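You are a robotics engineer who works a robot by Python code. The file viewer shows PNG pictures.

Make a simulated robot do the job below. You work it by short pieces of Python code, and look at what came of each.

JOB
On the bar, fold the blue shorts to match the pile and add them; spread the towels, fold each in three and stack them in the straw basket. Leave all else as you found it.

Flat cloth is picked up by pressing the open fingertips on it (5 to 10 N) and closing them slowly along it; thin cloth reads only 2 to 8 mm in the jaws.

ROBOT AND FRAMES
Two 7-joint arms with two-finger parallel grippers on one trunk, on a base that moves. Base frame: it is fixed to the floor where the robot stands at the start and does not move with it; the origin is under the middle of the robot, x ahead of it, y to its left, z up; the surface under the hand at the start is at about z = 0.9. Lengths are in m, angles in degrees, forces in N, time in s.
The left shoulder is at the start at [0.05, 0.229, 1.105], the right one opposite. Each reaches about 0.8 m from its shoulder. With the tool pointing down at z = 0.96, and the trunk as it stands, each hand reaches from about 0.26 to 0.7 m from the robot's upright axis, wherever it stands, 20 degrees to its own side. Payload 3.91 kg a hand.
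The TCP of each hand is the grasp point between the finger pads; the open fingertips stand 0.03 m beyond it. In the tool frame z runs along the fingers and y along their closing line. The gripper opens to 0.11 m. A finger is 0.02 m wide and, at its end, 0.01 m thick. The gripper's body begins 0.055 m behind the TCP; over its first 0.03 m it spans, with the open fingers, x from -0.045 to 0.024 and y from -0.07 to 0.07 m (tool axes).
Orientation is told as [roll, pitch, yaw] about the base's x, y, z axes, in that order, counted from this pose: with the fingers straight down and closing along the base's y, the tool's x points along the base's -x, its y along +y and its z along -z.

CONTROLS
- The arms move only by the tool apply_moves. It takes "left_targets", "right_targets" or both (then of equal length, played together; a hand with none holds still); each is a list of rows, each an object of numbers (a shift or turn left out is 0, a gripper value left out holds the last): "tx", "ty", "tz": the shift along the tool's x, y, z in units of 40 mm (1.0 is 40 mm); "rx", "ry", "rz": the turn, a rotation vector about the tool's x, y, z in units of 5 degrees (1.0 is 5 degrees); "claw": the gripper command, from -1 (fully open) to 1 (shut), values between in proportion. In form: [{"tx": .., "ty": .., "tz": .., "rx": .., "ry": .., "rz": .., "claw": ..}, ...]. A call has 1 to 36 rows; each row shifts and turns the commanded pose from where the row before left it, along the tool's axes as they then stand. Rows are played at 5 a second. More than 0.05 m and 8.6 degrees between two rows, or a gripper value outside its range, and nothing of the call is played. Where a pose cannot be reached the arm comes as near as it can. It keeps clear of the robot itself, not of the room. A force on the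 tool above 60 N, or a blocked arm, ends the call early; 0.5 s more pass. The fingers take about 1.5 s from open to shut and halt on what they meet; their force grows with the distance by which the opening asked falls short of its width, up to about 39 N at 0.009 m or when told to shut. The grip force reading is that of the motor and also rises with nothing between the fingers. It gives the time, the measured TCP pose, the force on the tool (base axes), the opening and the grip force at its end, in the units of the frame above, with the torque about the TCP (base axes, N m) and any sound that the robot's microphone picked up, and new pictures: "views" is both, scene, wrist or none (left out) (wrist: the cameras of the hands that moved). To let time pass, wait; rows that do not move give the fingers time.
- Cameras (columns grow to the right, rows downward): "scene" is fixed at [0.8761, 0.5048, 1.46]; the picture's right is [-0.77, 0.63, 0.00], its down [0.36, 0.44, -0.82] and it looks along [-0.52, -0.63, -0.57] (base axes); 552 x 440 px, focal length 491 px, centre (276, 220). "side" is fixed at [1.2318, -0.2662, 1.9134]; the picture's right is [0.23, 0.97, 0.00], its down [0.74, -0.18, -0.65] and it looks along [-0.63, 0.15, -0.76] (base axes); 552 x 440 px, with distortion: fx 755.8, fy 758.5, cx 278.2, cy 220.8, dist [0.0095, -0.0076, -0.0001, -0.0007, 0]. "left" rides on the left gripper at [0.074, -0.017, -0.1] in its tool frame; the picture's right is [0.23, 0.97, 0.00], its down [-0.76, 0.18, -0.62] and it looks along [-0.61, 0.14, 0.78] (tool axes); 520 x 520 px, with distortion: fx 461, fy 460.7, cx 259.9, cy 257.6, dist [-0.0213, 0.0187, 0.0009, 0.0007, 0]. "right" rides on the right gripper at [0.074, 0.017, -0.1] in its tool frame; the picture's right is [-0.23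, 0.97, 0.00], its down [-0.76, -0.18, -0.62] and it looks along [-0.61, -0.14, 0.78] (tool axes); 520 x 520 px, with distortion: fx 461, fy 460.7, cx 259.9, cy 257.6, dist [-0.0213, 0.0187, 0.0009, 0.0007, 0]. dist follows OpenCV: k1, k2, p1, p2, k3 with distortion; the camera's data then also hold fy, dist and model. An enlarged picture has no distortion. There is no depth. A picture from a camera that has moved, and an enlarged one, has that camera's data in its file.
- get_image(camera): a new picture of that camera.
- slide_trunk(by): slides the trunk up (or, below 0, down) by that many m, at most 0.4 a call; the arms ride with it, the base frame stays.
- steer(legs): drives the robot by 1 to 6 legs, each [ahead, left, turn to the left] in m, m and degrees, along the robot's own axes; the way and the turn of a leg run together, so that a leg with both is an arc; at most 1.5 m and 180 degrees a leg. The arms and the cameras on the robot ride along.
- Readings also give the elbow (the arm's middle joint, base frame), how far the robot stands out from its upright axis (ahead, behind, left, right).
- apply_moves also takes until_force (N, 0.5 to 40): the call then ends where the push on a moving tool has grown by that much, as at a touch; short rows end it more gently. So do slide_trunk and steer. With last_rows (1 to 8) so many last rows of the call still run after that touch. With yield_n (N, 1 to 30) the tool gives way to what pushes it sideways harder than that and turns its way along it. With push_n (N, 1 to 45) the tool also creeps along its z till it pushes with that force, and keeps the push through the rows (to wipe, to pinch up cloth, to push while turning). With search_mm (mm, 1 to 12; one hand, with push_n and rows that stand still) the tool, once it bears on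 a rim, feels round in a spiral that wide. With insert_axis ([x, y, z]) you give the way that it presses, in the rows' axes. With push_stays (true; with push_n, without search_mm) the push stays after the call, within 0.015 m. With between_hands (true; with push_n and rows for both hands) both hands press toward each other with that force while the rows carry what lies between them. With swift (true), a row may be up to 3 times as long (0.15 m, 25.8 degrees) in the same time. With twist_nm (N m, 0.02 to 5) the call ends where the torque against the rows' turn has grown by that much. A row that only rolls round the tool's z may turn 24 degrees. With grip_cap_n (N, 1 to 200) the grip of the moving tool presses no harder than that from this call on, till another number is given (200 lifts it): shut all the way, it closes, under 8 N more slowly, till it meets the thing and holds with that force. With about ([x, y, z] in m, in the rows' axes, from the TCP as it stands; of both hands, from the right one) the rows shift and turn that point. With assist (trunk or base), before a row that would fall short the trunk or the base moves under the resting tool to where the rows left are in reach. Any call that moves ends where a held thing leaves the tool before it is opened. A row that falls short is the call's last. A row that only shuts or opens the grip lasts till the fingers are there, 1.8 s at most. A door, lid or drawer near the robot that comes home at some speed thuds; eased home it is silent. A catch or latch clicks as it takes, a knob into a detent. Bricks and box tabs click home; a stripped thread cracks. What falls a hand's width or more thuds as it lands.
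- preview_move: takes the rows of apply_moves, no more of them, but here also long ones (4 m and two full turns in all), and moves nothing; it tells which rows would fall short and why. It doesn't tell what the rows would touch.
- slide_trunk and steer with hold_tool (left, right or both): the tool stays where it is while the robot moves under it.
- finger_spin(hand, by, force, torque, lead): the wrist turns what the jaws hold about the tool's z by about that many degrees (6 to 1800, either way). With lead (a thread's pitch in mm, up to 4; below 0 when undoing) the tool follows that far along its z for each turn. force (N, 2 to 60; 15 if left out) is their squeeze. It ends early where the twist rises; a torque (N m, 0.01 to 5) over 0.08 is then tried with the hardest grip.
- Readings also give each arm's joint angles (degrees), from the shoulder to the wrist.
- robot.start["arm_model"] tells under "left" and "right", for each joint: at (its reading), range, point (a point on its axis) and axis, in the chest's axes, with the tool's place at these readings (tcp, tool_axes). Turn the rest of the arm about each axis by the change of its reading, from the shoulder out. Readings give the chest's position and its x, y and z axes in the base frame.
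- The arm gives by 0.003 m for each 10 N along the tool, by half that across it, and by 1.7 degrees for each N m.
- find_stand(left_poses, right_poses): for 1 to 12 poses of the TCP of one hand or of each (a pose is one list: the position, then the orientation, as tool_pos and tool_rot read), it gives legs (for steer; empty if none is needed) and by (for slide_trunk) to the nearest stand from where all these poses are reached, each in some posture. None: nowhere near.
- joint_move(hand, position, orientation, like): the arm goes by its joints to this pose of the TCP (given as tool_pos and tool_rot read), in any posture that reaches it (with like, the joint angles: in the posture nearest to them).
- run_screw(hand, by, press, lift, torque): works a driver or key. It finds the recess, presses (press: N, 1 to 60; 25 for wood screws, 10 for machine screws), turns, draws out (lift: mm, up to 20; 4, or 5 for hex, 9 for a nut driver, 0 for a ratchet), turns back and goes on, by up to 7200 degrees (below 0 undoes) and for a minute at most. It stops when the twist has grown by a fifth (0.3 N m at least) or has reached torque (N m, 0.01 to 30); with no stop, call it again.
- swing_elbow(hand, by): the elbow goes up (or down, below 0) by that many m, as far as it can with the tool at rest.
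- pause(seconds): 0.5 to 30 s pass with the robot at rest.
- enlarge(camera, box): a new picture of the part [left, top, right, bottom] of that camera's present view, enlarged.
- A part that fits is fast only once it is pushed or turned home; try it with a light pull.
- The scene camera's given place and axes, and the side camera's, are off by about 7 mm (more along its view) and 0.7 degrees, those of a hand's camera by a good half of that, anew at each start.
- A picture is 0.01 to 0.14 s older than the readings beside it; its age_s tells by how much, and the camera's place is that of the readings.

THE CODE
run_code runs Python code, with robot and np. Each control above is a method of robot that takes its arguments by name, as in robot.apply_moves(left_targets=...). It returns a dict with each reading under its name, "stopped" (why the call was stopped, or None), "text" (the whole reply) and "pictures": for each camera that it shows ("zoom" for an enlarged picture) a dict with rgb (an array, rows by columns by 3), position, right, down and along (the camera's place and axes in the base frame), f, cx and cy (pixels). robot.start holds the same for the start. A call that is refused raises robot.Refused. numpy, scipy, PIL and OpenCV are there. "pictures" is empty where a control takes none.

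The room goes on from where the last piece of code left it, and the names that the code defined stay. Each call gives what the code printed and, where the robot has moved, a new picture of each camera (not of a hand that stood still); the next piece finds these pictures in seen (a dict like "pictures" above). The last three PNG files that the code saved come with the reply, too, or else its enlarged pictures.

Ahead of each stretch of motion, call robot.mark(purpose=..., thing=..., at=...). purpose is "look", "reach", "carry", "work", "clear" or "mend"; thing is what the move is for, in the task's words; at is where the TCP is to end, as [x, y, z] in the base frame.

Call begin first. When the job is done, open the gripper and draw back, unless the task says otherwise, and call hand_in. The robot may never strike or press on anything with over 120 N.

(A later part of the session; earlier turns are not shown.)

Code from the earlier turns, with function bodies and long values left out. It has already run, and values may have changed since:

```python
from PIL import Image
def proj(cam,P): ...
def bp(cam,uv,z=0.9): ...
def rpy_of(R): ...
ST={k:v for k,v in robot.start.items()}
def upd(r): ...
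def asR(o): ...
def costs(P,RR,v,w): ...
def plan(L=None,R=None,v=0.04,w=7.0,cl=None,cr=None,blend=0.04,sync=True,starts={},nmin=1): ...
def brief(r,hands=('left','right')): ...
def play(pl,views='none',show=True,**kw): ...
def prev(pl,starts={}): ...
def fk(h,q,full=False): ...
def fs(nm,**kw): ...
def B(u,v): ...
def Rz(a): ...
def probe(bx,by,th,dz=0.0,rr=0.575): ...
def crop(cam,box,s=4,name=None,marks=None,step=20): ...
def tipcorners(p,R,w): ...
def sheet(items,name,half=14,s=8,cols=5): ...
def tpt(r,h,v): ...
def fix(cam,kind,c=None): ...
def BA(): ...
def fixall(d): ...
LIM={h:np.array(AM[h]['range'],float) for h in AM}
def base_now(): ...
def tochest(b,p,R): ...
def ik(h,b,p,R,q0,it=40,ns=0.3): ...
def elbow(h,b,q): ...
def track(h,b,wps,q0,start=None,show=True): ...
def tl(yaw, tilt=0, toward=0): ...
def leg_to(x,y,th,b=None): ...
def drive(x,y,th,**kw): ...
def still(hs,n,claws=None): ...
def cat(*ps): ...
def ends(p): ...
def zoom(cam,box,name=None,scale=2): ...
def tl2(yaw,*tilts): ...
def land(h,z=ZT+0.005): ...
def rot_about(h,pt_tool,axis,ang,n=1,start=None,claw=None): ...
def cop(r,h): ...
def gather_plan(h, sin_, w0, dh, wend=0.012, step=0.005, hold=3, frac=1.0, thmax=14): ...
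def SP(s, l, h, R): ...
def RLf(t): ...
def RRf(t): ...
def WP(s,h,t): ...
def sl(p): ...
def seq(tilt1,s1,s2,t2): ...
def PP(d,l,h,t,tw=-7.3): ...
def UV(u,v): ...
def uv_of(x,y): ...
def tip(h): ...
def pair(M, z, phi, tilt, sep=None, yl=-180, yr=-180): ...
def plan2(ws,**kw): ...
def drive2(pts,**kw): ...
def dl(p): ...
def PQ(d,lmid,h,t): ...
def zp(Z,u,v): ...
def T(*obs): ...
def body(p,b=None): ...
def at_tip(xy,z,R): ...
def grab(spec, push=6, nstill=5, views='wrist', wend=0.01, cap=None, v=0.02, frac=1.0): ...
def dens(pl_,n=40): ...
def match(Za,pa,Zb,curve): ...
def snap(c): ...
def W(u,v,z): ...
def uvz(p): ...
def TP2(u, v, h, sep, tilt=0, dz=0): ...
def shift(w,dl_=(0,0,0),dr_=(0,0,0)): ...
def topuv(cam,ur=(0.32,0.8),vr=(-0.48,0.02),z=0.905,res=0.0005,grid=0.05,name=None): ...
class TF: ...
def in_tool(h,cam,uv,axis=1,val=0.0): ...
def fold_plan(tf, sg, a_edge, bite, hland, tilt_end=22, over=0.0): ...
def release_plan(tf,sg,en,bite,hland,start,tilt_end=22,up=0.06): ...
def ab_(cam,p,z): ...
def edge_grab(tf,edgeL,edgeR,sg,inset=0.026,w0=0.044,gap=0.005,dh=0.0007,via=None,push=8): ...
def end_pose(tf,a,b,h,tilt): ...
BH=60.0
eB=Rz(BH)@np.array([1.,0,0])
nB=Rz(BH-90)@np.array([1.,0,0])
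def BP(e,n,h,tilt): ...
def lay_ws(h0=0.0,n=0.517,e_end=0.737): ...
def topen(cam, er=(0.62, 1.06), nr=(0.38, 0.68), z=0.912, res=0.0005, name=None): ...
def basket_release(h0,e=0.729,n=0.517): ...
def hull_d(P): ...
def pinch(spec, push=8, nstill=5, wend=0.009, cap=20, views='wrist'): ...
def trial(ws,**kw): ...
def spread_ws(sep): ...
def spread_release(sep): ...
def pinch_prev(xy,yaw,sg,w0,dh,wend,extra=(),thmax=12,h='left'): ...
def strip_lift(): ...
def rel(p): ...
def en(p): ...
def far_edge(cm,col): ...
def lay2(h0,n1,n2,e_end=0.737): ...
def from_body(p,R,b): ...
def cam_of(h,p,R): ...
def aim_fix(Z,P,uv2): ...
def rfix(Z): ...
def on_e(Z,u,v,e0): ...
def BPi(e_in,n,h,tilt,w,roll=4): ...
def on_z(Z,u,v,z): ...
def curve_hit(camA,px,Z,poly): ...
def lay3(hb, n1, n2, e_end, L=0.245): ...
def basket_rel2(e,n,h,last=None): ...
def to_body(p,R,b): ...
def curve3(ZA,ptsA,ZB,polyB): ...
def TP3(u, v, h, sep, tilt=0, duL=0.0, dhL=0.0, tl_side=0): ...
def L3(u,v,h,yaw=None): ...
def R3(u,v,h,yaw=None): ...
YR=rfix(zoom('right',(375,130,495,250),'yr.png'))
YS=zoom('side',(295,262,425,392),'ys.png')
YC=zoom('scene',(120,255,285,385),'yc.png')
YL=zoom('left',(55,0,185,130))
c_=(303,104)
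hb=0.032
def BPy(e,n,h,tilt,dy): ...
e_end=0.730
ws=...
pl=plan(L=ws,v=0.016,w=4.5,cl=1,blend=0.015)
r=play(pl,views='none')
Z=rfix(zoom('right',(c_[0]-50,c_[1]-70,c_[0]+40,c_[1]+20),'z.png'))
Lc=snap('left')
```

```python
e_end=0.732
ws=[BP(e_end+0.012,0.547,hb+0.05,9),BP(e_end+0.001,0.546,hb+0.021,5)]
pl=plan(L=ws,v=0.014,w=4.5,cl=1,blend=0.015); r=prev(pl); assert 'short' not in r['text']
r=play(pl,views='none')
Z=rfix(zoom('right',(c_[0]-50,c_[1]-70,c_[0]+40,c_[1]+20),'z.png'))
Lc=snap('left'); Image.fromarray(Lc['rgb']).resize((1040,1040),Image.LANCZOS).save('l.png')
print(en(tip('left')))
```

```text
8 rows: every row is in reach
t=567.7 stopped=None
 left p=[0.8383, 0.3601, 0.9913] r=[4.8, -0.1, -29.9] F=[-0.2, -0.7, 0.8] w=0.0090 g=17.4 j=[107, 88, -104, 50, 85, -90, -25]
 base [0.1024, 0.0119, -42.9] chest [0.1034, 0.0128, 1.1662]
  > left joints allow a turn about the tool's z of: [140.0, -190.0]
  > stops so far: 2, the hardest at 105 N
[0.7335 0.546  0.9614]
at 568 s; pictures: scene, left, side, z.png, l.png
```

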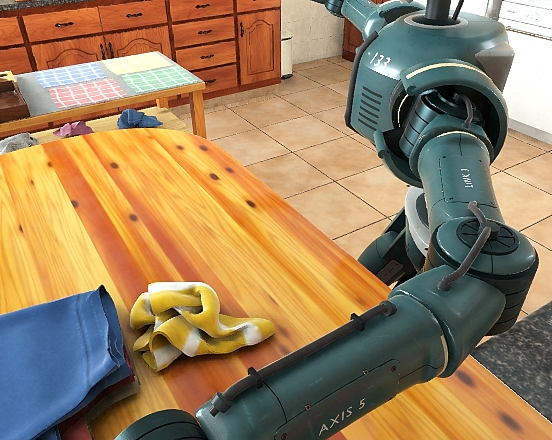

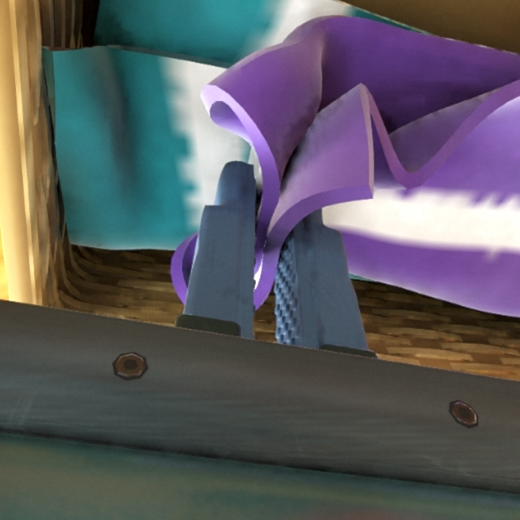

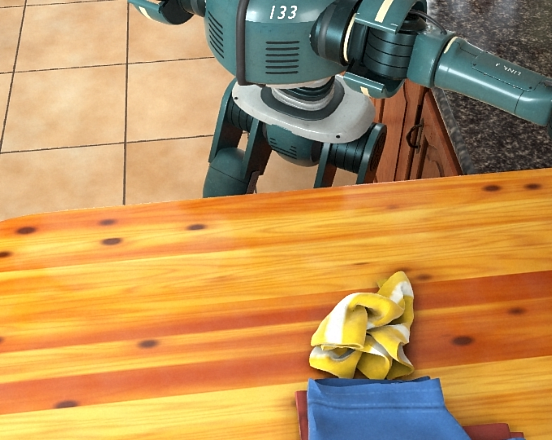

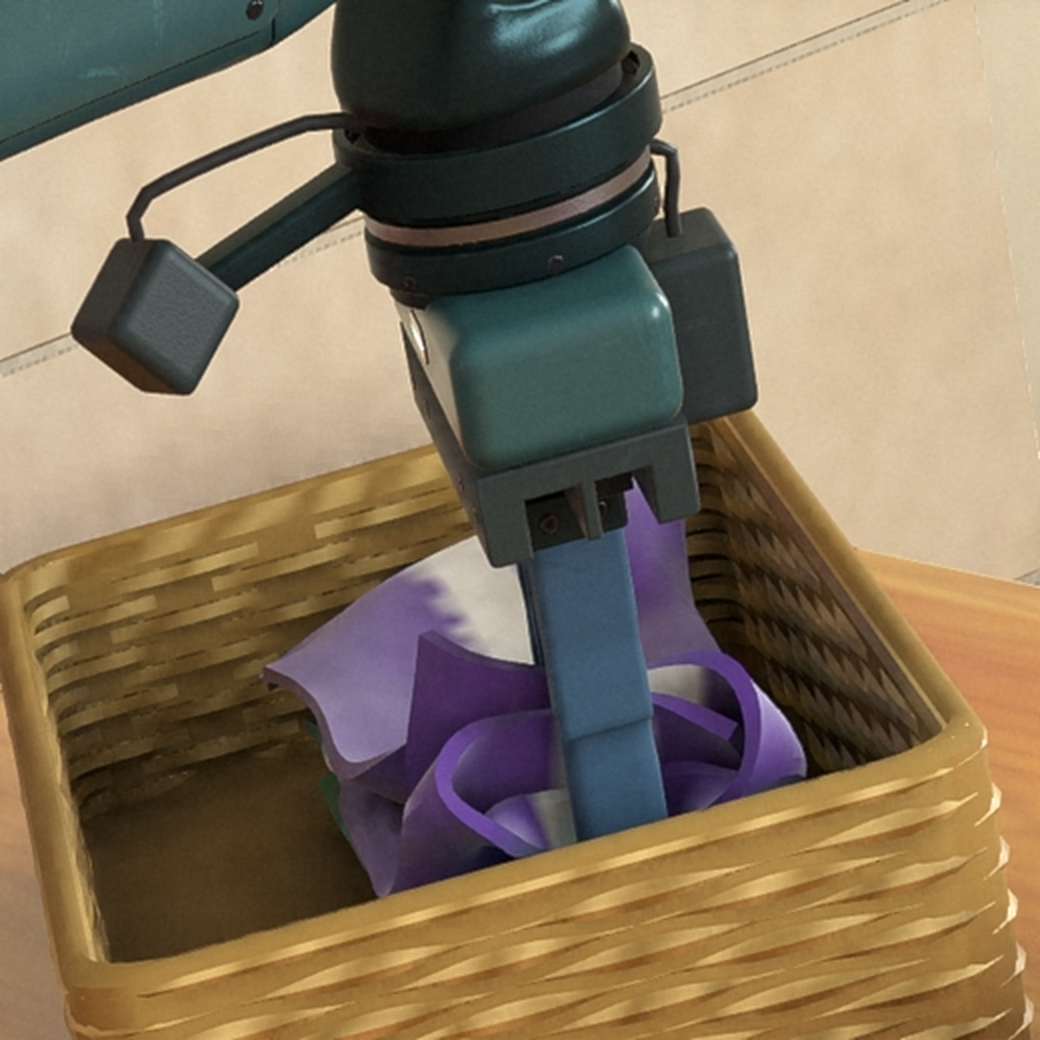

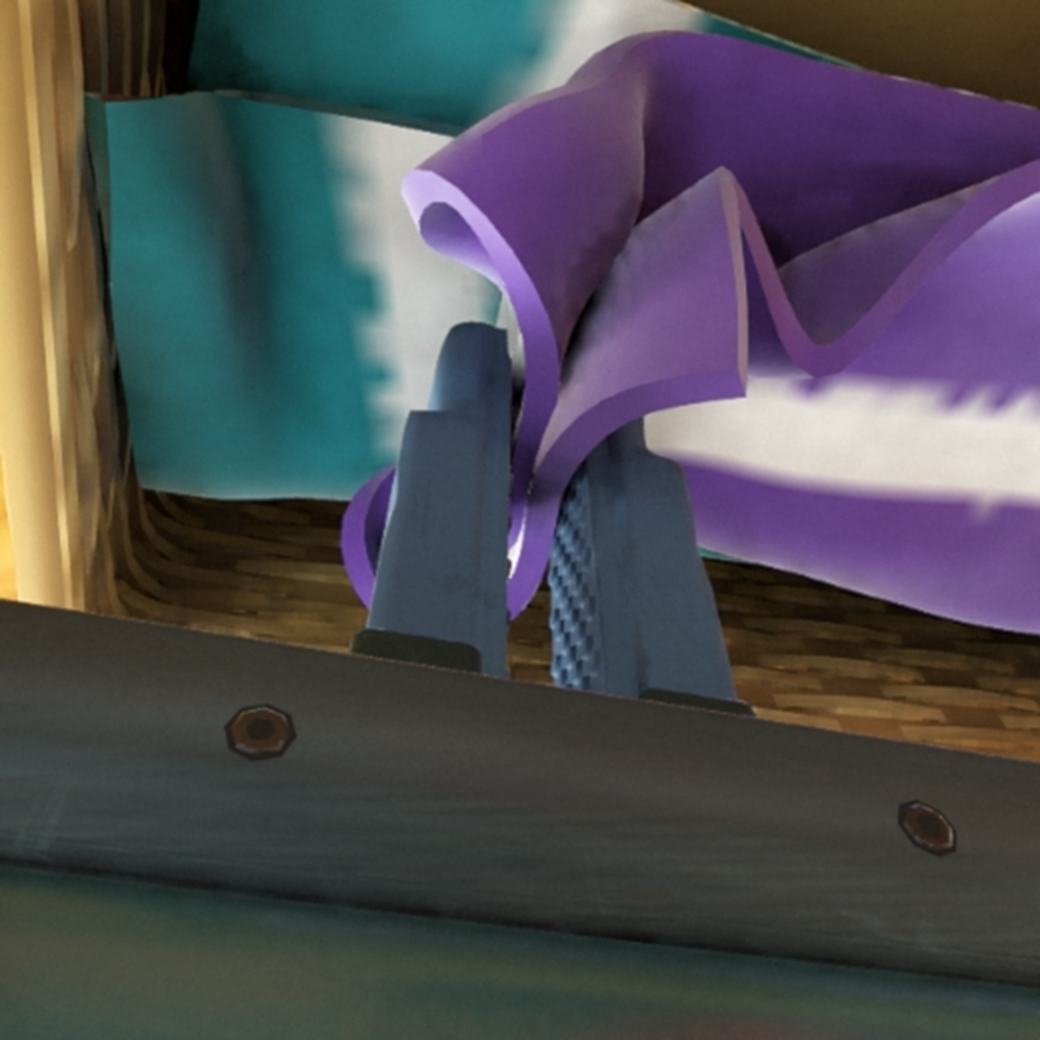

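```python
pl=basket_rel2(0.7335,0.546,hb+0.021); r=prev(pl); assert 'short' not in r['text']
robot.mark(purpose='clear',thing='folded purple towel',at=np.round(BP(0.74,0.50,0.22,22)[0],3).tolist())
r=play(pl,views='none')
Z=rfix(zoom('right',(c_[0]-50,c_[1]-60,c_[0]+40,c_[1]+30),'z.png'))
Lc=snap('left'); Image.fromarray(Lc['rgb']).resize((1040,1040),Image.LANCZOS).save('l.png'); topen(Lc,z=0.955,name='t.png')
print(en(tip('left')))
```

```text
12 rows: every row is in reach
t=570.5 stopped=None
 left p=[0.7971, 0.3792, 1.1562] r=[22.1, -0.1, -29.9] F=[-0.2, -0.9, 0.6] w=0.0259 g=0.0 j=[120, 92, -84, 70, 51, -116, -26]
 base [0.1024, 0.0119, -42.9] chest [0.1035, 0.0128, 1.1662]
  > left joints allow a turn about the tool's z of: [140.0, -190.0]
  > stops so far: 2, the hardest at 105 N
[0.7382 0.5007 1.1284]
at 570 s; pictures: scene, left, side, z.png, l.png, t.png
```

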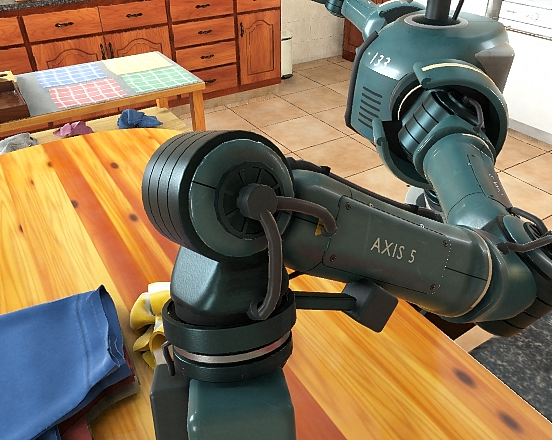

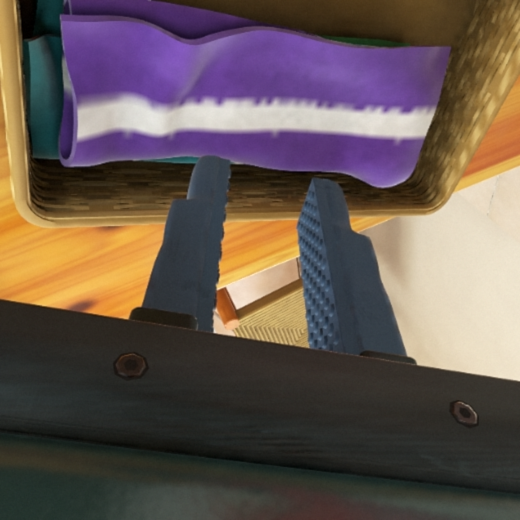

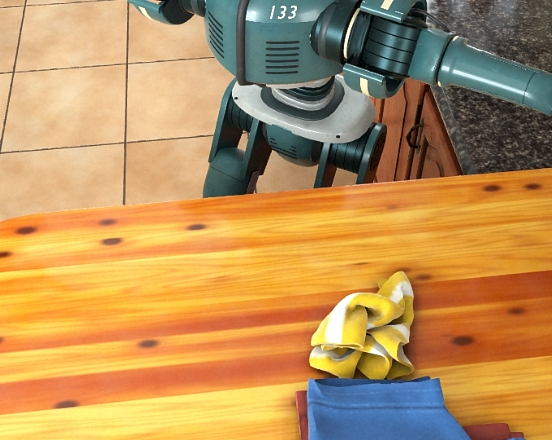

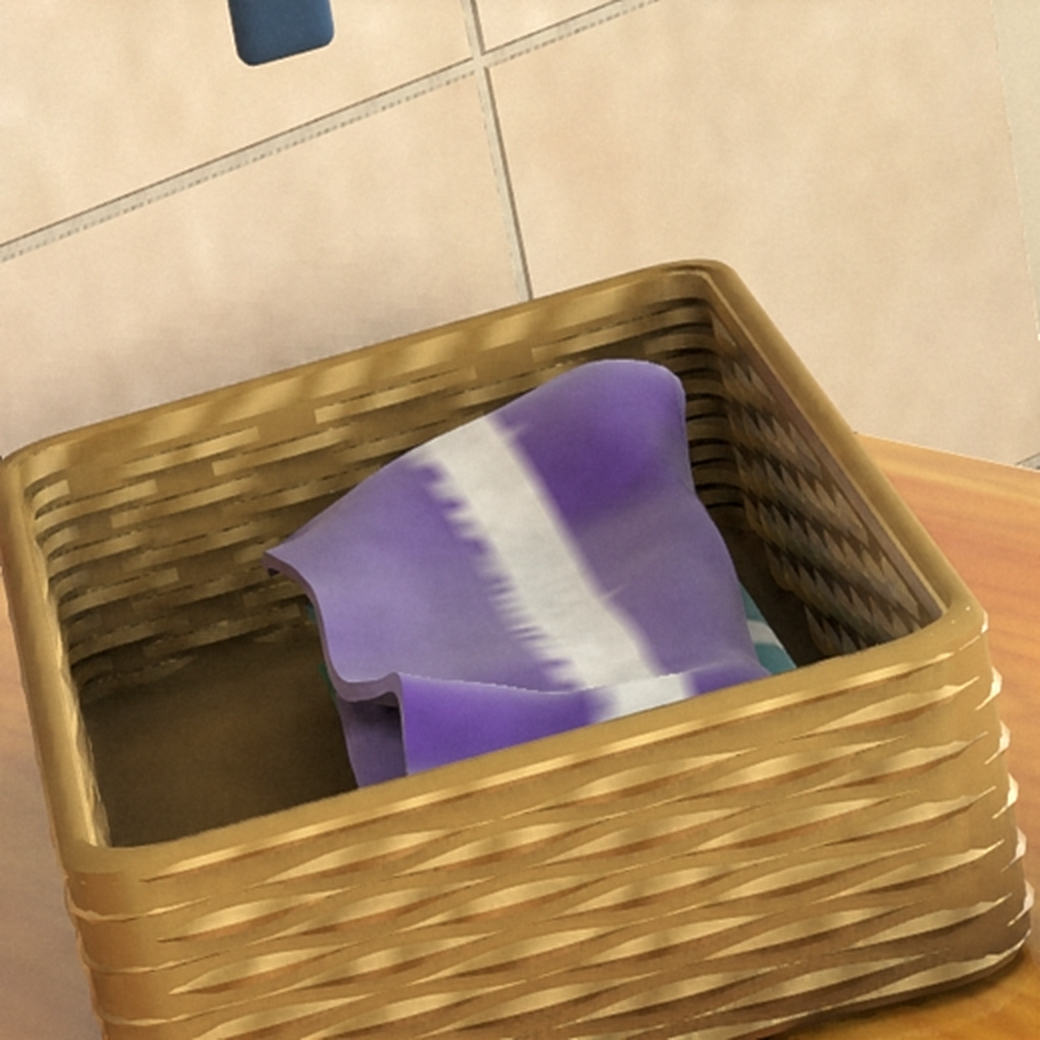

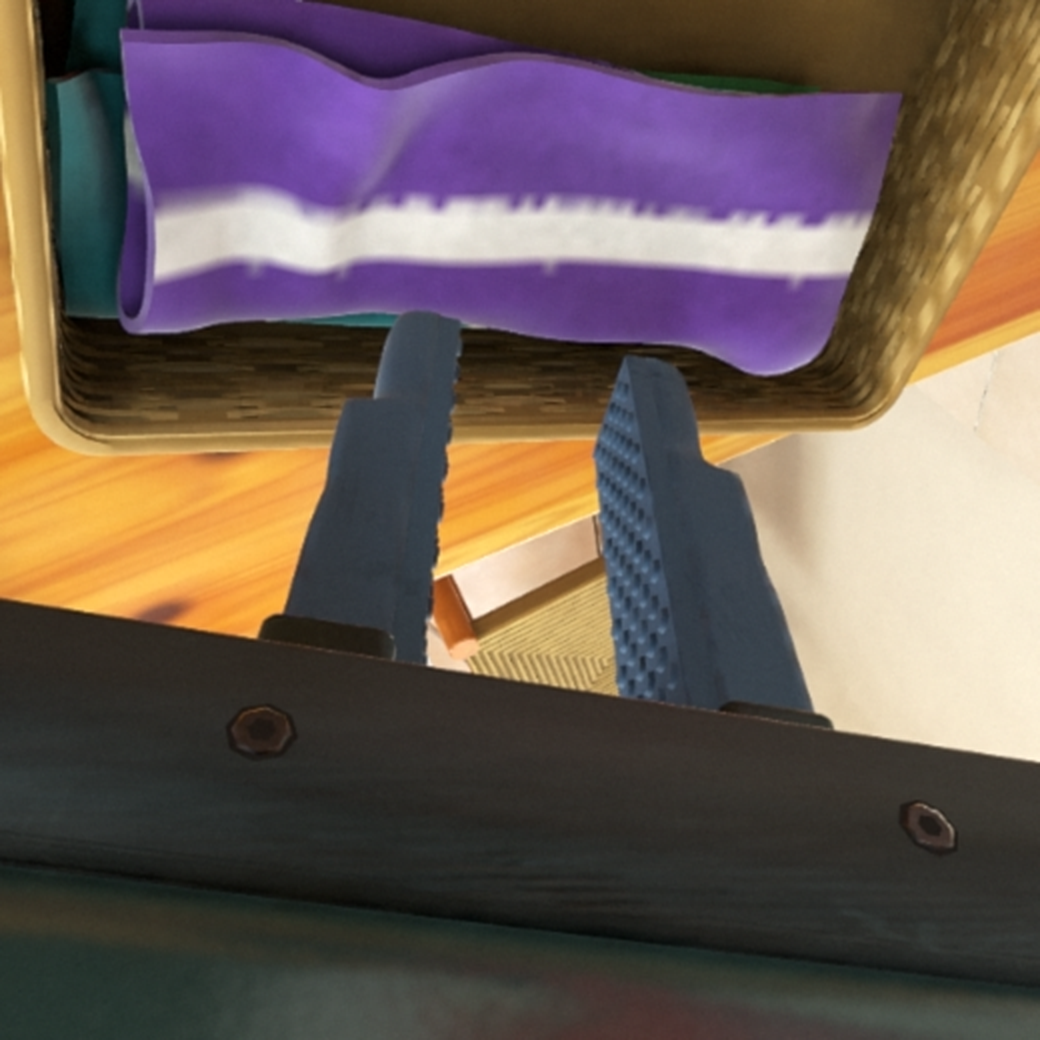

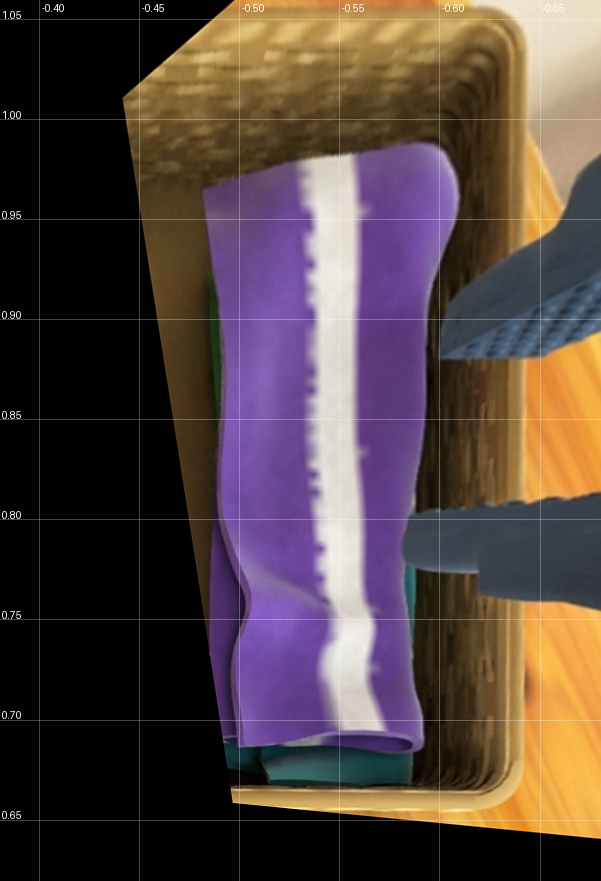

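```python
ZA=rfix(zoom('right',(c_[0]-35,c_[1]-40,c_[0]+25,c_[1]+20),'za.png'))
ZB=zoom('left',(330,30,470,200),'zb.png')
ZC=zoom('left',(10,0,230,190),'zc.png')
```

```text
at 570 s; pictures: za.png, zb.png, zc.png
```

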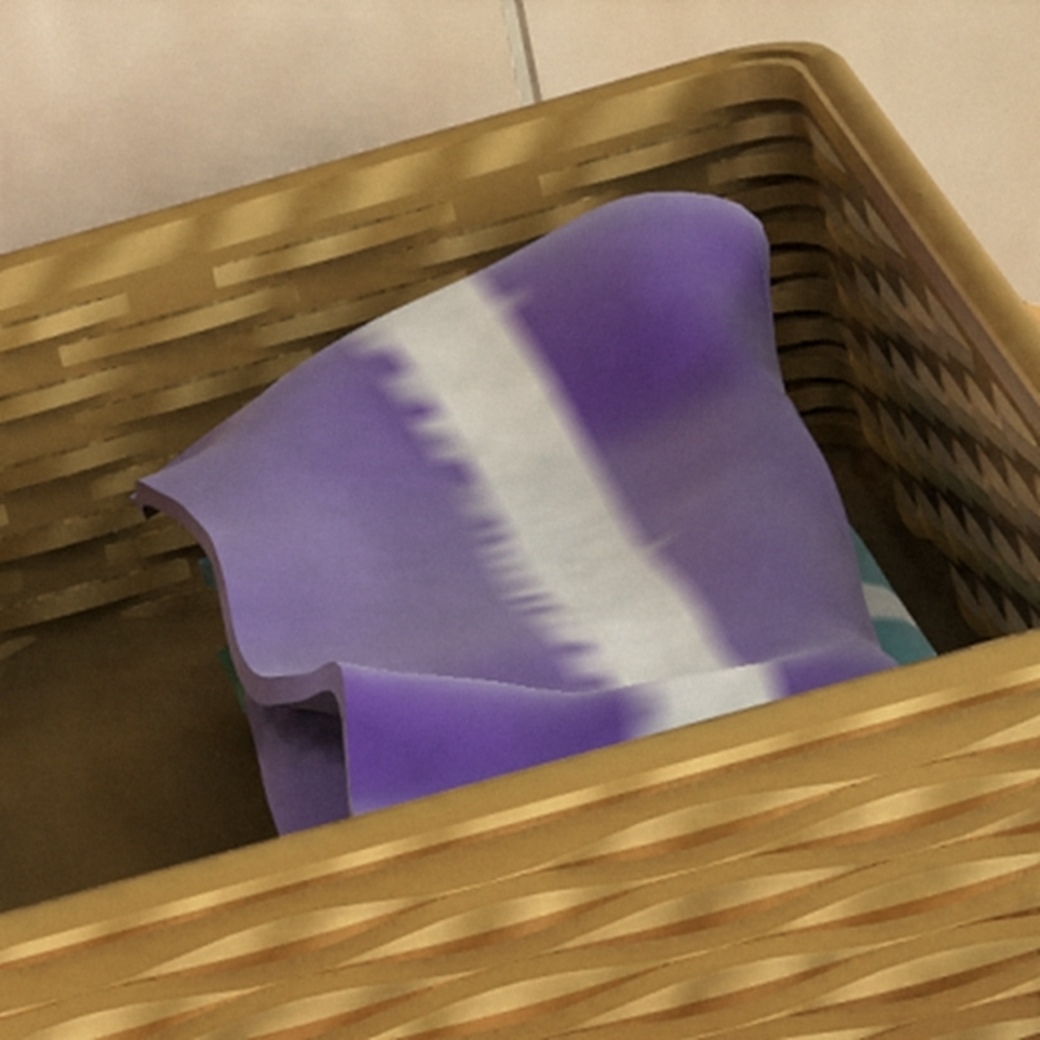

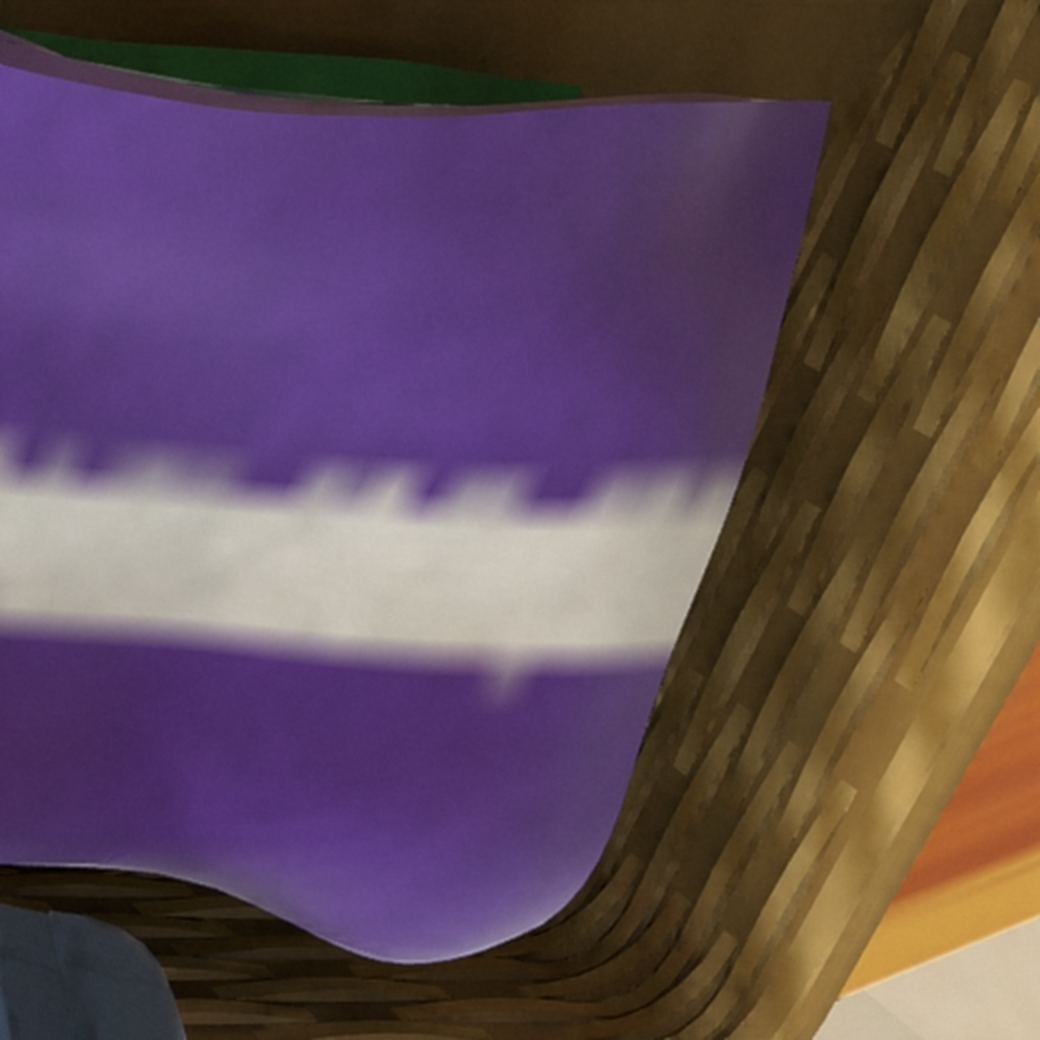

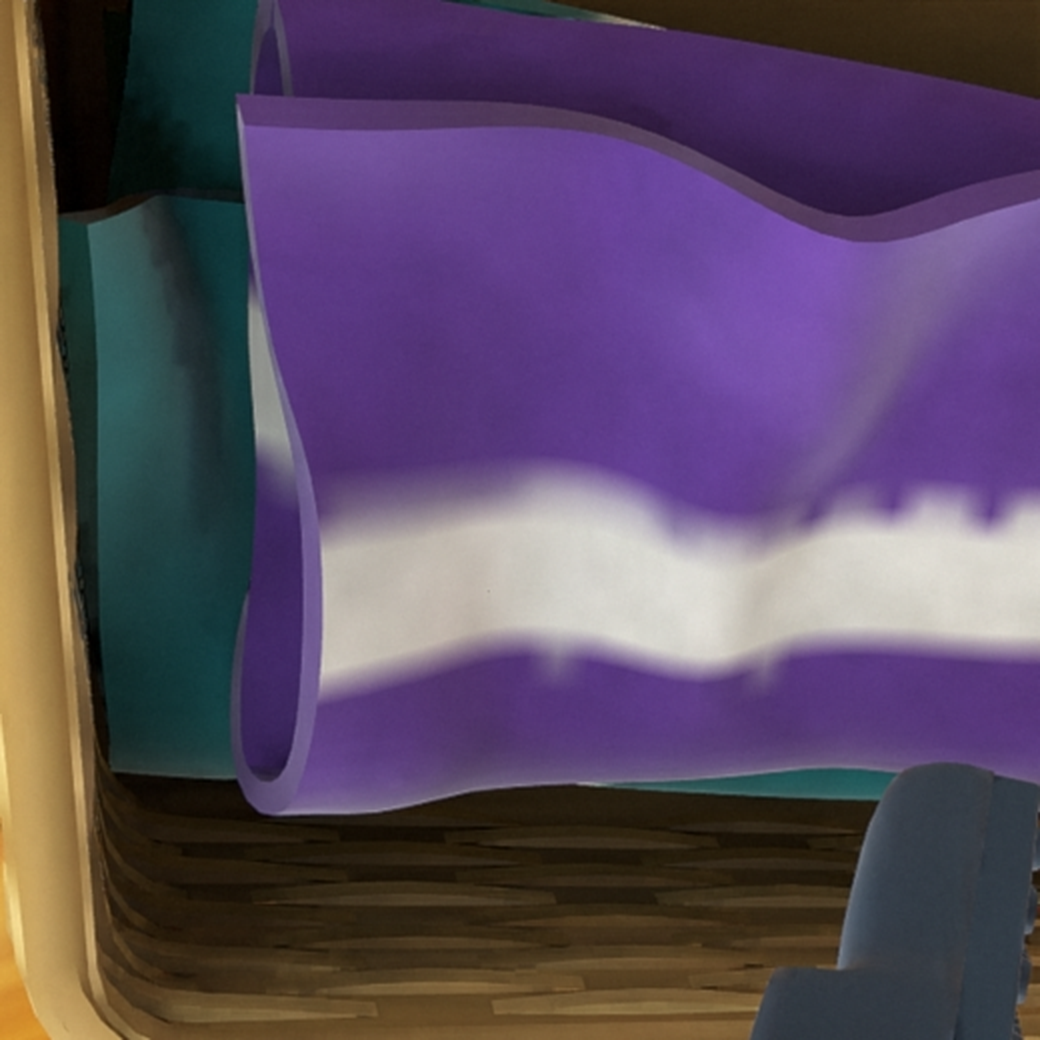

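```python
def TE(*o):
    p,e=T(*o); return en(p),e
print('flap corner',TE(zp(ZA,135,497),zp(ZB,830,102)))
print('tick',TE(zp(ZA,527,295),zp(ZB,497,700)))
print('stripe far R',TE(zp(ZA,475,277),zp(ZB,668,660)))
print('ridge top',TE(zp(ZA,338,662),zp(ZC,865,238)))
print('bump', TE(zp(ZA,680,193),zp(ZB,500,900)), TE(zp(ZA,750,215),zp(ZB,420,960)))
print('rim corner',TE(zp(ZA,820,45),(Lc,(441,212))))
```

```text
flap corner (array([0.9754, 0.4862, 0.9462]), np.float64(3.1))
tick (array([0.9399, 0.5596, 0.9718]), np.float64(2.3))
stripe far R (array([0.9698, 0.5539, 0.9691]), np.float64(2.6))
ridge top (array([0.7556, 0.5017, 0.9756]), np.float64(2.1))
bump (array([0.9521, 0.5892, 0.9775]), np.float64(3.9)) (array([0.947 , 0.6008, 0.9727]), np.float64(2.8))
rim corner (array([1.0326, 0.6294, 0.9753]), np.float64(3.4))
at 570 s; pictures: none, as the robot has not moved
```

```python
Rc=snap('right'); q_=proj(Rc,np.array([0.66,-0.05,0.93]))[0]; print(q_)
YR2=rfix(zoom('right',(q_[0]-45,q_[1]-40,q_[0]+35,q_[1]+40),'yr2.png'))
YS2=zoom('side',(300,315,365,375),'ys2.png')
Image.fromarray(YL['rgb']).resize((1040,1040),Image.LANCZOS).save('yl.png')
print('corner',T(zp(YS,218,567),zp(YR,697,663)))
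print('fold',T(zp(YS,575,585),zp(YR,741,371),zp(YC,225,398)))
```

```text
[376.30773915 184.73640294]
corner (array([ 0.6678, -0.0864,  0.9345]), np.float64(0.6))
fold (array([ 0.6972, -0.012 ,  0.9486]), np.float64(3.4))
at 570 s; pictures: yr2.png, ys2.png, yl.png
```

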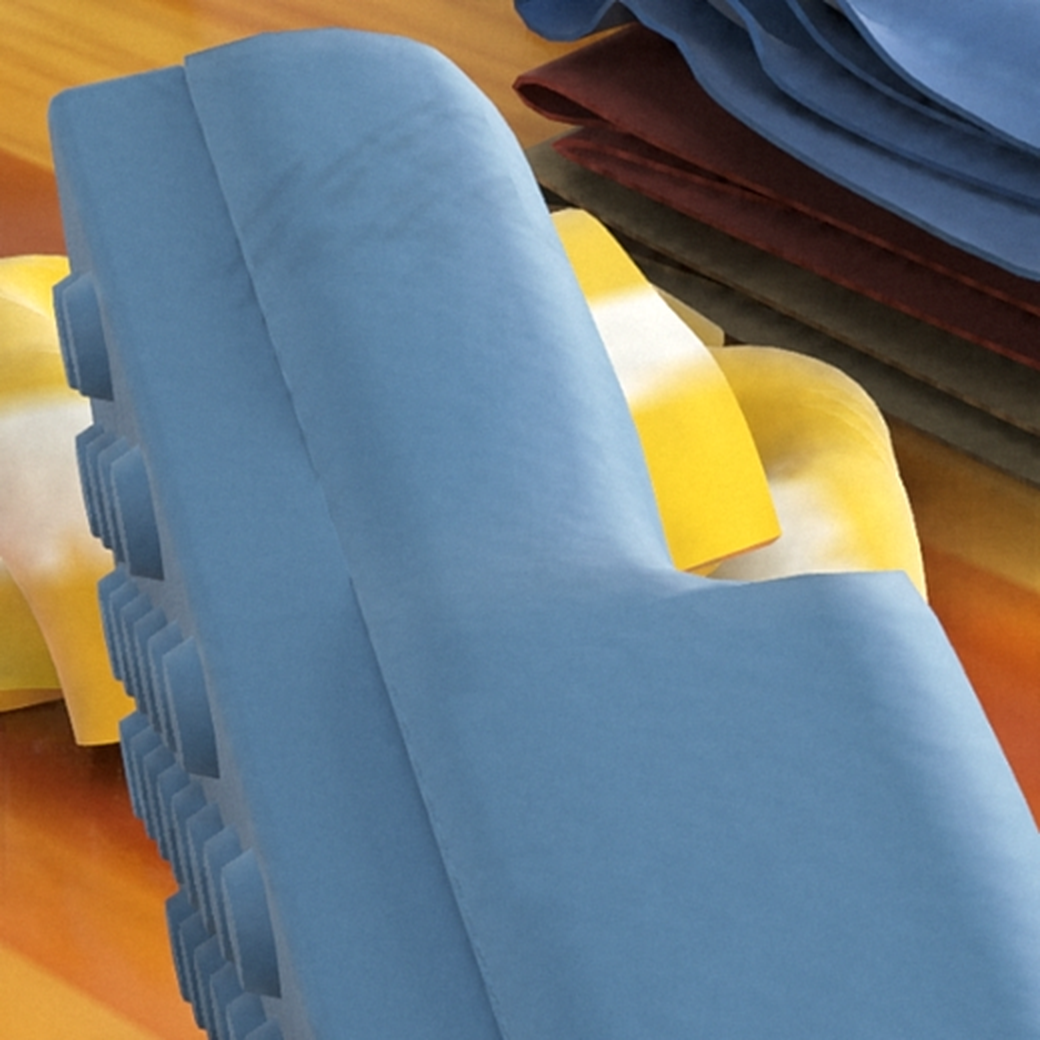

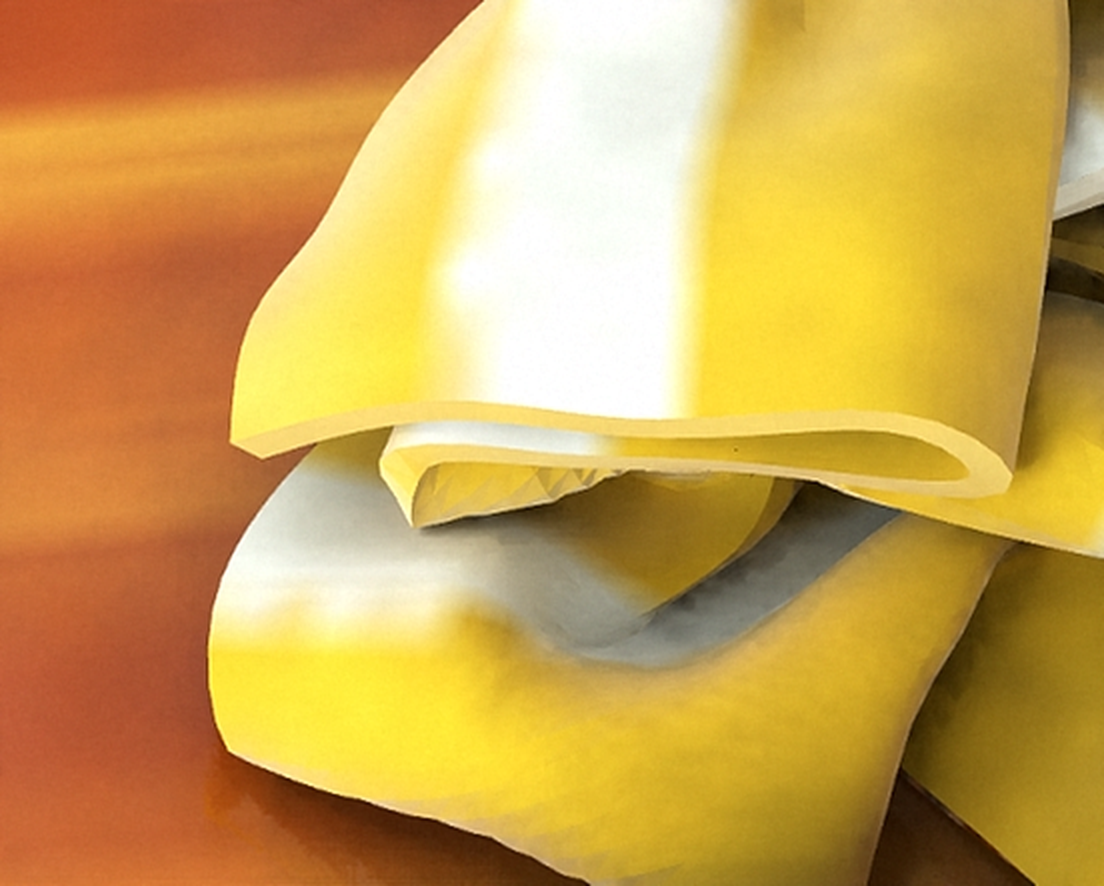

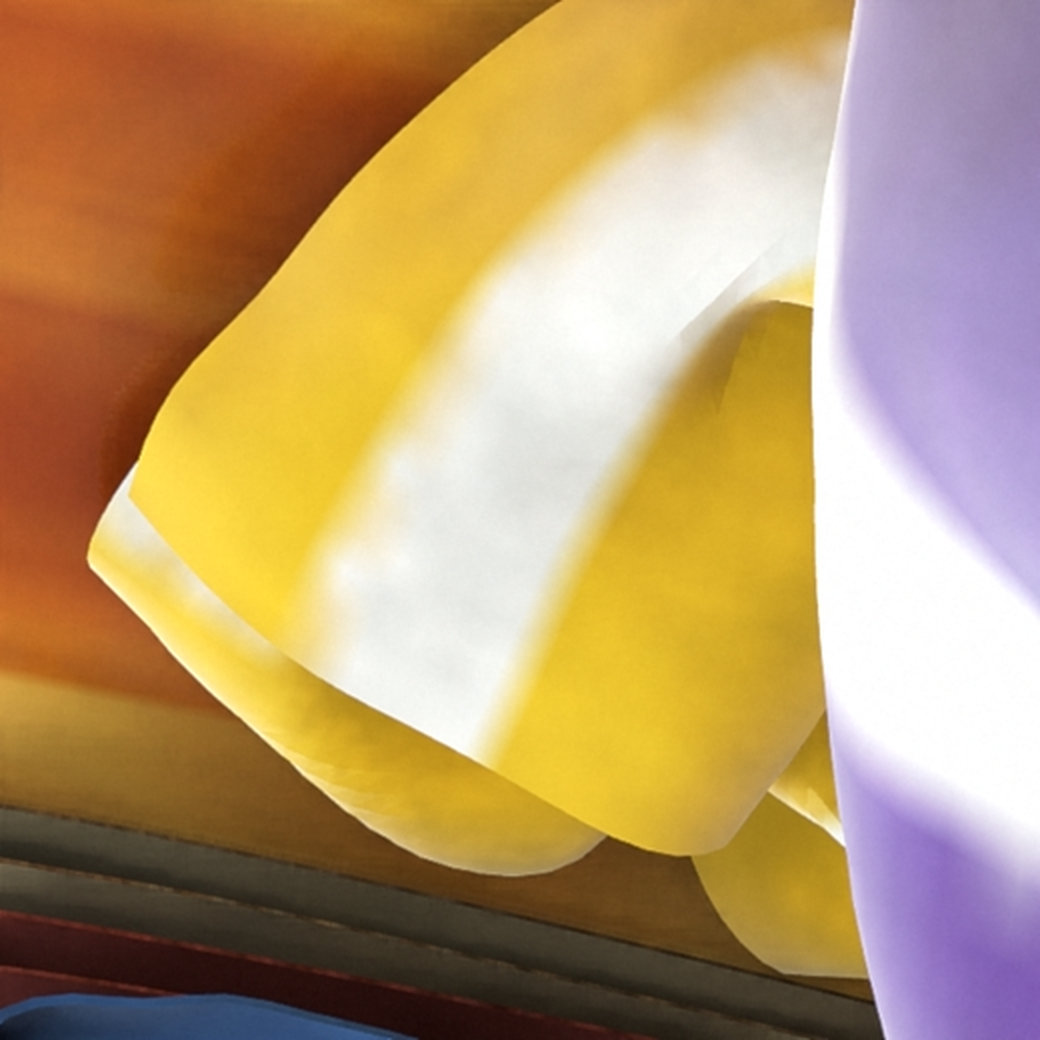

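```python
print('edge B')
eB_=curve3(YR,[(697,663),(620,664),(540,664),(460,664),(380,661),(305,657)],YL,[(129,495),(150,430),(175,385),(250,305),(330,205),(400,130),(480,62),(560,3)])
print('edge A')
eA_=curve3(YS2,[(232,440),(300,420),(370,405),(440,402),(560,410),(690,420),(860,412)],YR,[(697,663),(704,610),(716,545),(730,480),(738,430),(741,371)])
print('second fold',T(zp(YS2,415,527),zp(YR,697,662)),T(zp(YS2,383,462),zp(YR,720,595)))
print('lower loop tip',T(zp(YS2,230,750),zp(YR,822,764),zp(YL,88,560)))
for p in((550,690),(580,738),(700,735),(460,688),(385,665),(525,675)):
    print(p,[np.round(bp(YR,(p[0]/2,p[1]/2),z),3) for z in(0.903,0.91,0.92)])
print('near corner',T(zp(YS,667,128),zp(YC,912,404)))
print('near tip',T(zp(YS,830,62),zp(YC,1040,490)))
print('far corner',T(zp(YC,143,674),zp(YS,730,790)), T(zp(YC,93,652),zp(YR,945,484)))
```

```text
edge B
(697, 663) [ 0.6661 -0.0879  0.934 ] 2.0 [129. 495.]
(620, 664) [ 0.6549 -0.0851  0.936 ] 0.1 [149. 434.]
(540, 664) [ 0.6428 -0.0763  0.9336] 0.1 [224. 333.]
(460, 664) [ 0.6305 -0.0659  0.9301] 0.1 [316. 223.]
(380, 661) [ 0.6181 -0.0549  0.9272] 0.1 [414. 118.]
(305, 657) [ 0.6068 -0.041   0.9226] 0.1 [541.  17.]
edge A
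(232, 440) [ 0.6685 -0.0869  0.9381] 0.0 [699. 645.]
(300, 420) [ 0.6716 -0.0809  0.9446] 0.0 [707. 596.]
(370, 405) [ 0.6748 -0.0748  0.95  ] 0.1 [715. 552.]
(440, 402) [ 0.678  -0.0686  0.9535] 0.0 [722. 517.]
(560, 410) [ 0.6827 -0.0577  0.9553] 0.0 [731. 477.]
(690, 420) [ 0.6876 -0.0459  0.9566] 0.0 [737. 437.]
(860, 412) [ 0.6929 -0.0303  0.9607] 0.0 [741. 376.]
second fold (array([ 0.6737, -0.0687,  0.9226]), np.float64(0.1)) (array([ 0.6759, -0.0735,  0.94  ]), np.float64(0.4))
lower loop tip (array([ 0.6874, -0.0933,  0.9107]), np.float64(2.5))
(550, 690) [array([ 0.654, -0.039,  0.903]), array([ 0.651, -0.05 ,  0.91 ]), array([ 0.647, -0.065,  0.92 ])]
(580, 738) [array([ 0.655, -0.058,  0.903]), array([ 0.652, -0.068,  0.91 ]), array([ 0.648, -0.083,  0.92 ])]
(700, 735) [array([ 0.676, -0.064,  0.903]), array([ 0.672, -0.075,  0.91 ]), array([ 0.668, -0.089,  0.92 ])]
(460, 688) [array([ 0.638, -0.032,  0.903]), array([ 0.636, -0.043,  0.91 ]), array([ 0.632, -0.059,  0.92 ])]
(385, 665) [array([ 0.627, -0.018,  0.903]), array([ 0.625, -0.029,  0.91 ]), array([ 0.621, -0.045,  0.92 ])]
(525, 675) [array([ 0.651, -0.032,  0.903]), array([ 0.649, -0.043,  0.91 ]), array([ 0.645, -0.058,  0.92 ])]
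near corner (array([0.5594, 0.0548, 0.9069]), np.float64(0.1))
near tip (array([0.5546, 0.0974, 0.9117]), np.float64(1.0))
far corner (array([0.7324, 0.0127, 0.9069]), np.float64(1.1)) (array([0.7415, 0.0021, 0.909 ]), np.float64(2.0))
at 570 s; pictures: none, as the robot has not moved
```

```python
print(LIM['left'].T)
bF=(0.074,-0.2337,-6.2,1.167)
qL0=np.array([127,69,-108,98,105,-105,100.])
print('camera below')
LW=at_tip((0.50,0.03),1.15,tl2(-92,(45,-80)))
LW2=at_tip((0.52,-0.11),1.16,tl2(-92,(68,-92)))
LW3=at_tip((0.53,-0.27),1.12,tl2(-92,(72,-95)))
q=track('left',bF,[LW,LW2,LW3,TP2(0.62,-0.23,0.35,0.222,10)[0]],qL0)
print('camera top')
q=track('left',bF,[at_tip((0.50,0.03),1.15,tl2(0)),at_tip((0.52,-0.11),1.16,tl2(88,(68,-92))),at_tip((0.53,-0.27),1.12,tl2(88,(72,-95))),at_tip((0.6,-0.18),1.25,tl2(84,(10,-6)))],qL0)
print('right')
HD=65; sV=Rz(HD)@np.array([1,0,0.]); bV=Rz(HD+90)@np.array([1,0,0.]); CY=np.array([0.667,-0.087,0.935])
def YP(s,b,z,tilt=60): return at_tip((CY+s*sV+b*bV)[:2],z,tl2(HD-90,(tilt,HD)))
q=track('right',bF,[YP(-0.06,0.016,1.02),YP(-0.01,0.016,0.945),YP(0.018,0.016,0.957),at_tip((0.62,-0.13),1.15,tl2(-55,(40,50))),at_tip((0.53,-0.30),1.36,tl2(-90,(22,15))),TP2(0.62,-0.23,0.35,0.222,10)[1]],ST['right_joint angles'])
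```

```text
[[ -66.  -23. -147.    2. -164. -115. -172.]
 [ 170.  147.  147.  144.  164.  115.  172.]]
camera below
  left [0.496 0.051 1.171] [ 12. -44. -97.] q [113  86 -88 105 133 -84 -59] err 0.000 0.0 elbow [0.22 0.29 1.18]
  left [ 0.521 -0.082  1.171] [  0. -68. -92.] q [ 96  73 -84 106 152 -61 -62] err 0.000 0.0 elbow [0.29 0.27 1.18]
  left [ 0.532 -0.242  1.129] [ -9. -72. -85.] q [ 80  49 -73 105 136 -44 -50] err 0.000 0.0 elbow [0.39 0.19 1.13]
  left [ 0.598 -0.185  1.285] [ 10.   0. -96.] q [ 127   17  -94   62  111 -106  -43] err 0.000 0.0 elbow [0.4  0.03 1.35]
camera top
  left [0.5  0.03 1.18] [0. 0. 0.] q [ 132   61 -105  104  115 -107   50] err 0.000 0.0 elbow [0.3  0.24 1.28]
  left [ 0.521 -0.082  1.171] [-0. 68. 88.] q [ 98  73 -85 106 153 -61 117] err 0.000 0.0 elbow [0.29 0.27 1.18]
  left [ 0.532 -0.242  1.129] [ 9. 72. 95.] q [ 82  50 -76 105 139 -43 129] err 0.000 0.0 elbow [0.39 0.19 1.14]
  left [ 0.595 -0.179  1.28 ] [-10.   0.  84.] q [ 130   19  -99   65  115 -103  137] err 0.000 0.0 elbow [0.39 0.04 1.36]
right
  right [ 0.616 -0.158  1.035] [ 60.   0. -25.] q [ 101   13 -112   85  -63   12 -105] err 0.000 0.0 elbow [ 0.39 -0.55  1.22]
  right [ 0.637 -0.113  0.96 ] [ 60.   0. -25.] q [  87    3 -108   70  -67   13 -112] err 0.000 0.0 elbow [ 0.41 -0.5   1.14]
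  right [ 0.649 -0.087  0.972] [ 60.   0. -25.] q [  86   -1 -103   63  -67   17 -113] err 0.000 0.0 elbow [ 0.41 -0.47  1.14]
  right [ 0.608 -0.145  1.173] [ 39.  10. -52.] q [ 122    2 -106   74  -64   47  -61] err 0.000 0.0 elbow [ 0.36 -0.49  1.33]
  right [ 0.519 -0.303  1.388] [ 21.   6. -89.] q [145   9 -99  59 -54  98 -43] err 0.000 0.0 elbow [ 0.28 -0.52  1.42]
  right [ 0.574 -0.405  1.283] [ 10.   0. -96.] q [ 134   18 -108   63  -58   99  -47] err 0.000 0.0 elbow [ 0.31 -0.57  1.37]
at 570 s; pictures: none, as the robot has not moved
```

```python
LW=at_tip((0.47,-0.03),1.17,tl2(-92,(55,-85)))
qW,e_,a_=ik('left',bF,*LW,[100,73,-88,105,140,-70,-60]); print(np.round(qW),e_,a_)
b=base_now(); LWk=from_body(*to_body(*LW,bF),b); print(np.round(LWk[0],3),np.round(rpy_of(LWk[1]),1))
q0=np.array(ST['left_joint angles'])
for f in np.linspace(0,1,7):
    q=q0+(qW-q0)*f; P,RT=fk('left',q); P=Rz(b[2])@P+[b[0],b[1],b[3]]; RT=Rz(b[2])@RT
    print(np.round(P,3),np.round(P+RT@[0.074,0,-0.1],3),np.round(elbow('left',b,q),2))
pl=plan(L=[LWk],v=0.045,w=8); r=prev(pl)
```

```text
[105.  87. -80. 113. 142. -74. -55.] 1.8963952268448923e-08 7.821667463911275e-06
[ 0.555 -0.041  1.187] [   9.9  -54.4 -133.8]
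[0.795 0.379 1.156] [0.712 0.384 1.248] [0.51 0.37 1.17]
[0.809 0.294 1.156] [0.731 0.34  1.242] [0.51 0.37 1.17]
[0.798 0.205 1.157] [0.741 0.286 1.232] [0.52 0.36 1.18]
[0.761 0.12  1.158] [0.737 0.225 1.22 ] [0.52 0.36 1.18]
[0.703 0.047 1.163] [0.716 0.163 1.207] [0.52 0.36 1.18]
[ 0.631 -0.007  1.172] [0.678 0.106 1.194] [0.53 0.35 1.18]
[ 0.555 -0.041  1.186] [0.627 0.06  1.184] [0.53 0.35 1.18]
16 rows: every row is in reach
at 570 s; pictures: scene, side
```

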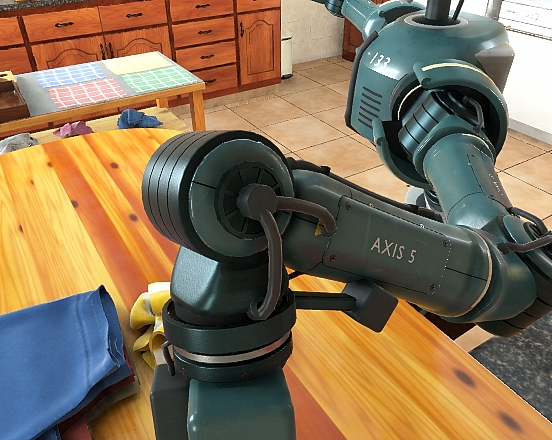

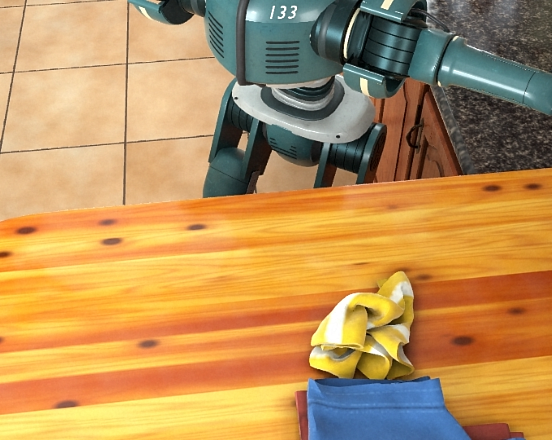

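```python
LW=at_tip((0.50,-0.055),1.19,tl2(-92,(55,-85)))
qW,e_,a_=ik('left',bF,*LW,[105,75,-88,105,140,-70,-60]); print(np.round(qW),e_,a_)
b=base_now(); LWk=from_body(*to_body(*LW,bF),b)
robot.mark(purpose='clear',thing='folded purple towel',at=np.round(LWk[0],3).tolist())
r=upd(robot.joint_move(hand='left',position=LWk[0].tolist(),orientation=[float(x) for x in rpy_of(LWk[1])],like=[float(x) for x in qW])); brief(r)
assert not r['stopped']
robot.mark(purpose='reach',thing='yellow towel',at=np.round(YP(-0.01,0.016,0.945)[0],3).tolist())
r=drive2([(*UV(0.085,-0.10),-40),(*UV(0.095,-0.22),-6.2)])
```

```text
[106.  79. -80. 108. 140. -73. -51.] 1.9256745558101767e-08 7.701580429988931e-06
t=573.1 stopped=None
 left p=[0.5634, -0.0784, 1.2068] r=[10.1, -54.3, -133.9] F=[1.1, 0.2, -0.1] w=0.0259 g=0.1 j=[103, 78, -76, 108, 139, -74, -50]
 right p=[0.1643, -0.5376, 1.2902] r=[-172.5, 87.2, 62.3] F=[1.9, 0.3, -1.1] w=0.0448 g=0.1 j=[112, 72, -98, 70, 7, 99, -75]
 base [0.1024, 0.0119, -42.9] chest [0.1035, 0.0128, 1.1665]
  > stops so far: 2, the hardest at 105 N
legs [[0.0583, -0.1093, 2.9], [0.0451, -0.1136, 33.8]] took 3.4
t=576.5 stopped=None
 left p=[0.495, -0.0293, 1.2065] r=[10.1, -54.4, -97.8] F=[0.7, 0.7, -0.2] w=0.0259 g=0.0 j=[103, 79, -76, 108, 139, -74, -50]
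 right p=[0.4421, -0.6358, 1.2905] r=[-172.8, 87.2, 98.1] F=[1.2, 1.0, -1.0] w=0.0448 g=0.1 j=[112, 72, -98, 70, 7, 99, -75]
 base [0.0715, -0.2266, -7.0] chest [0.0692, -0.2266, 1.1665]
  > stops so far: 2, the hardest at 105 N
 uv [ 0.096 -0.218]
at 576 s; pictures: scene, right, left, side
```

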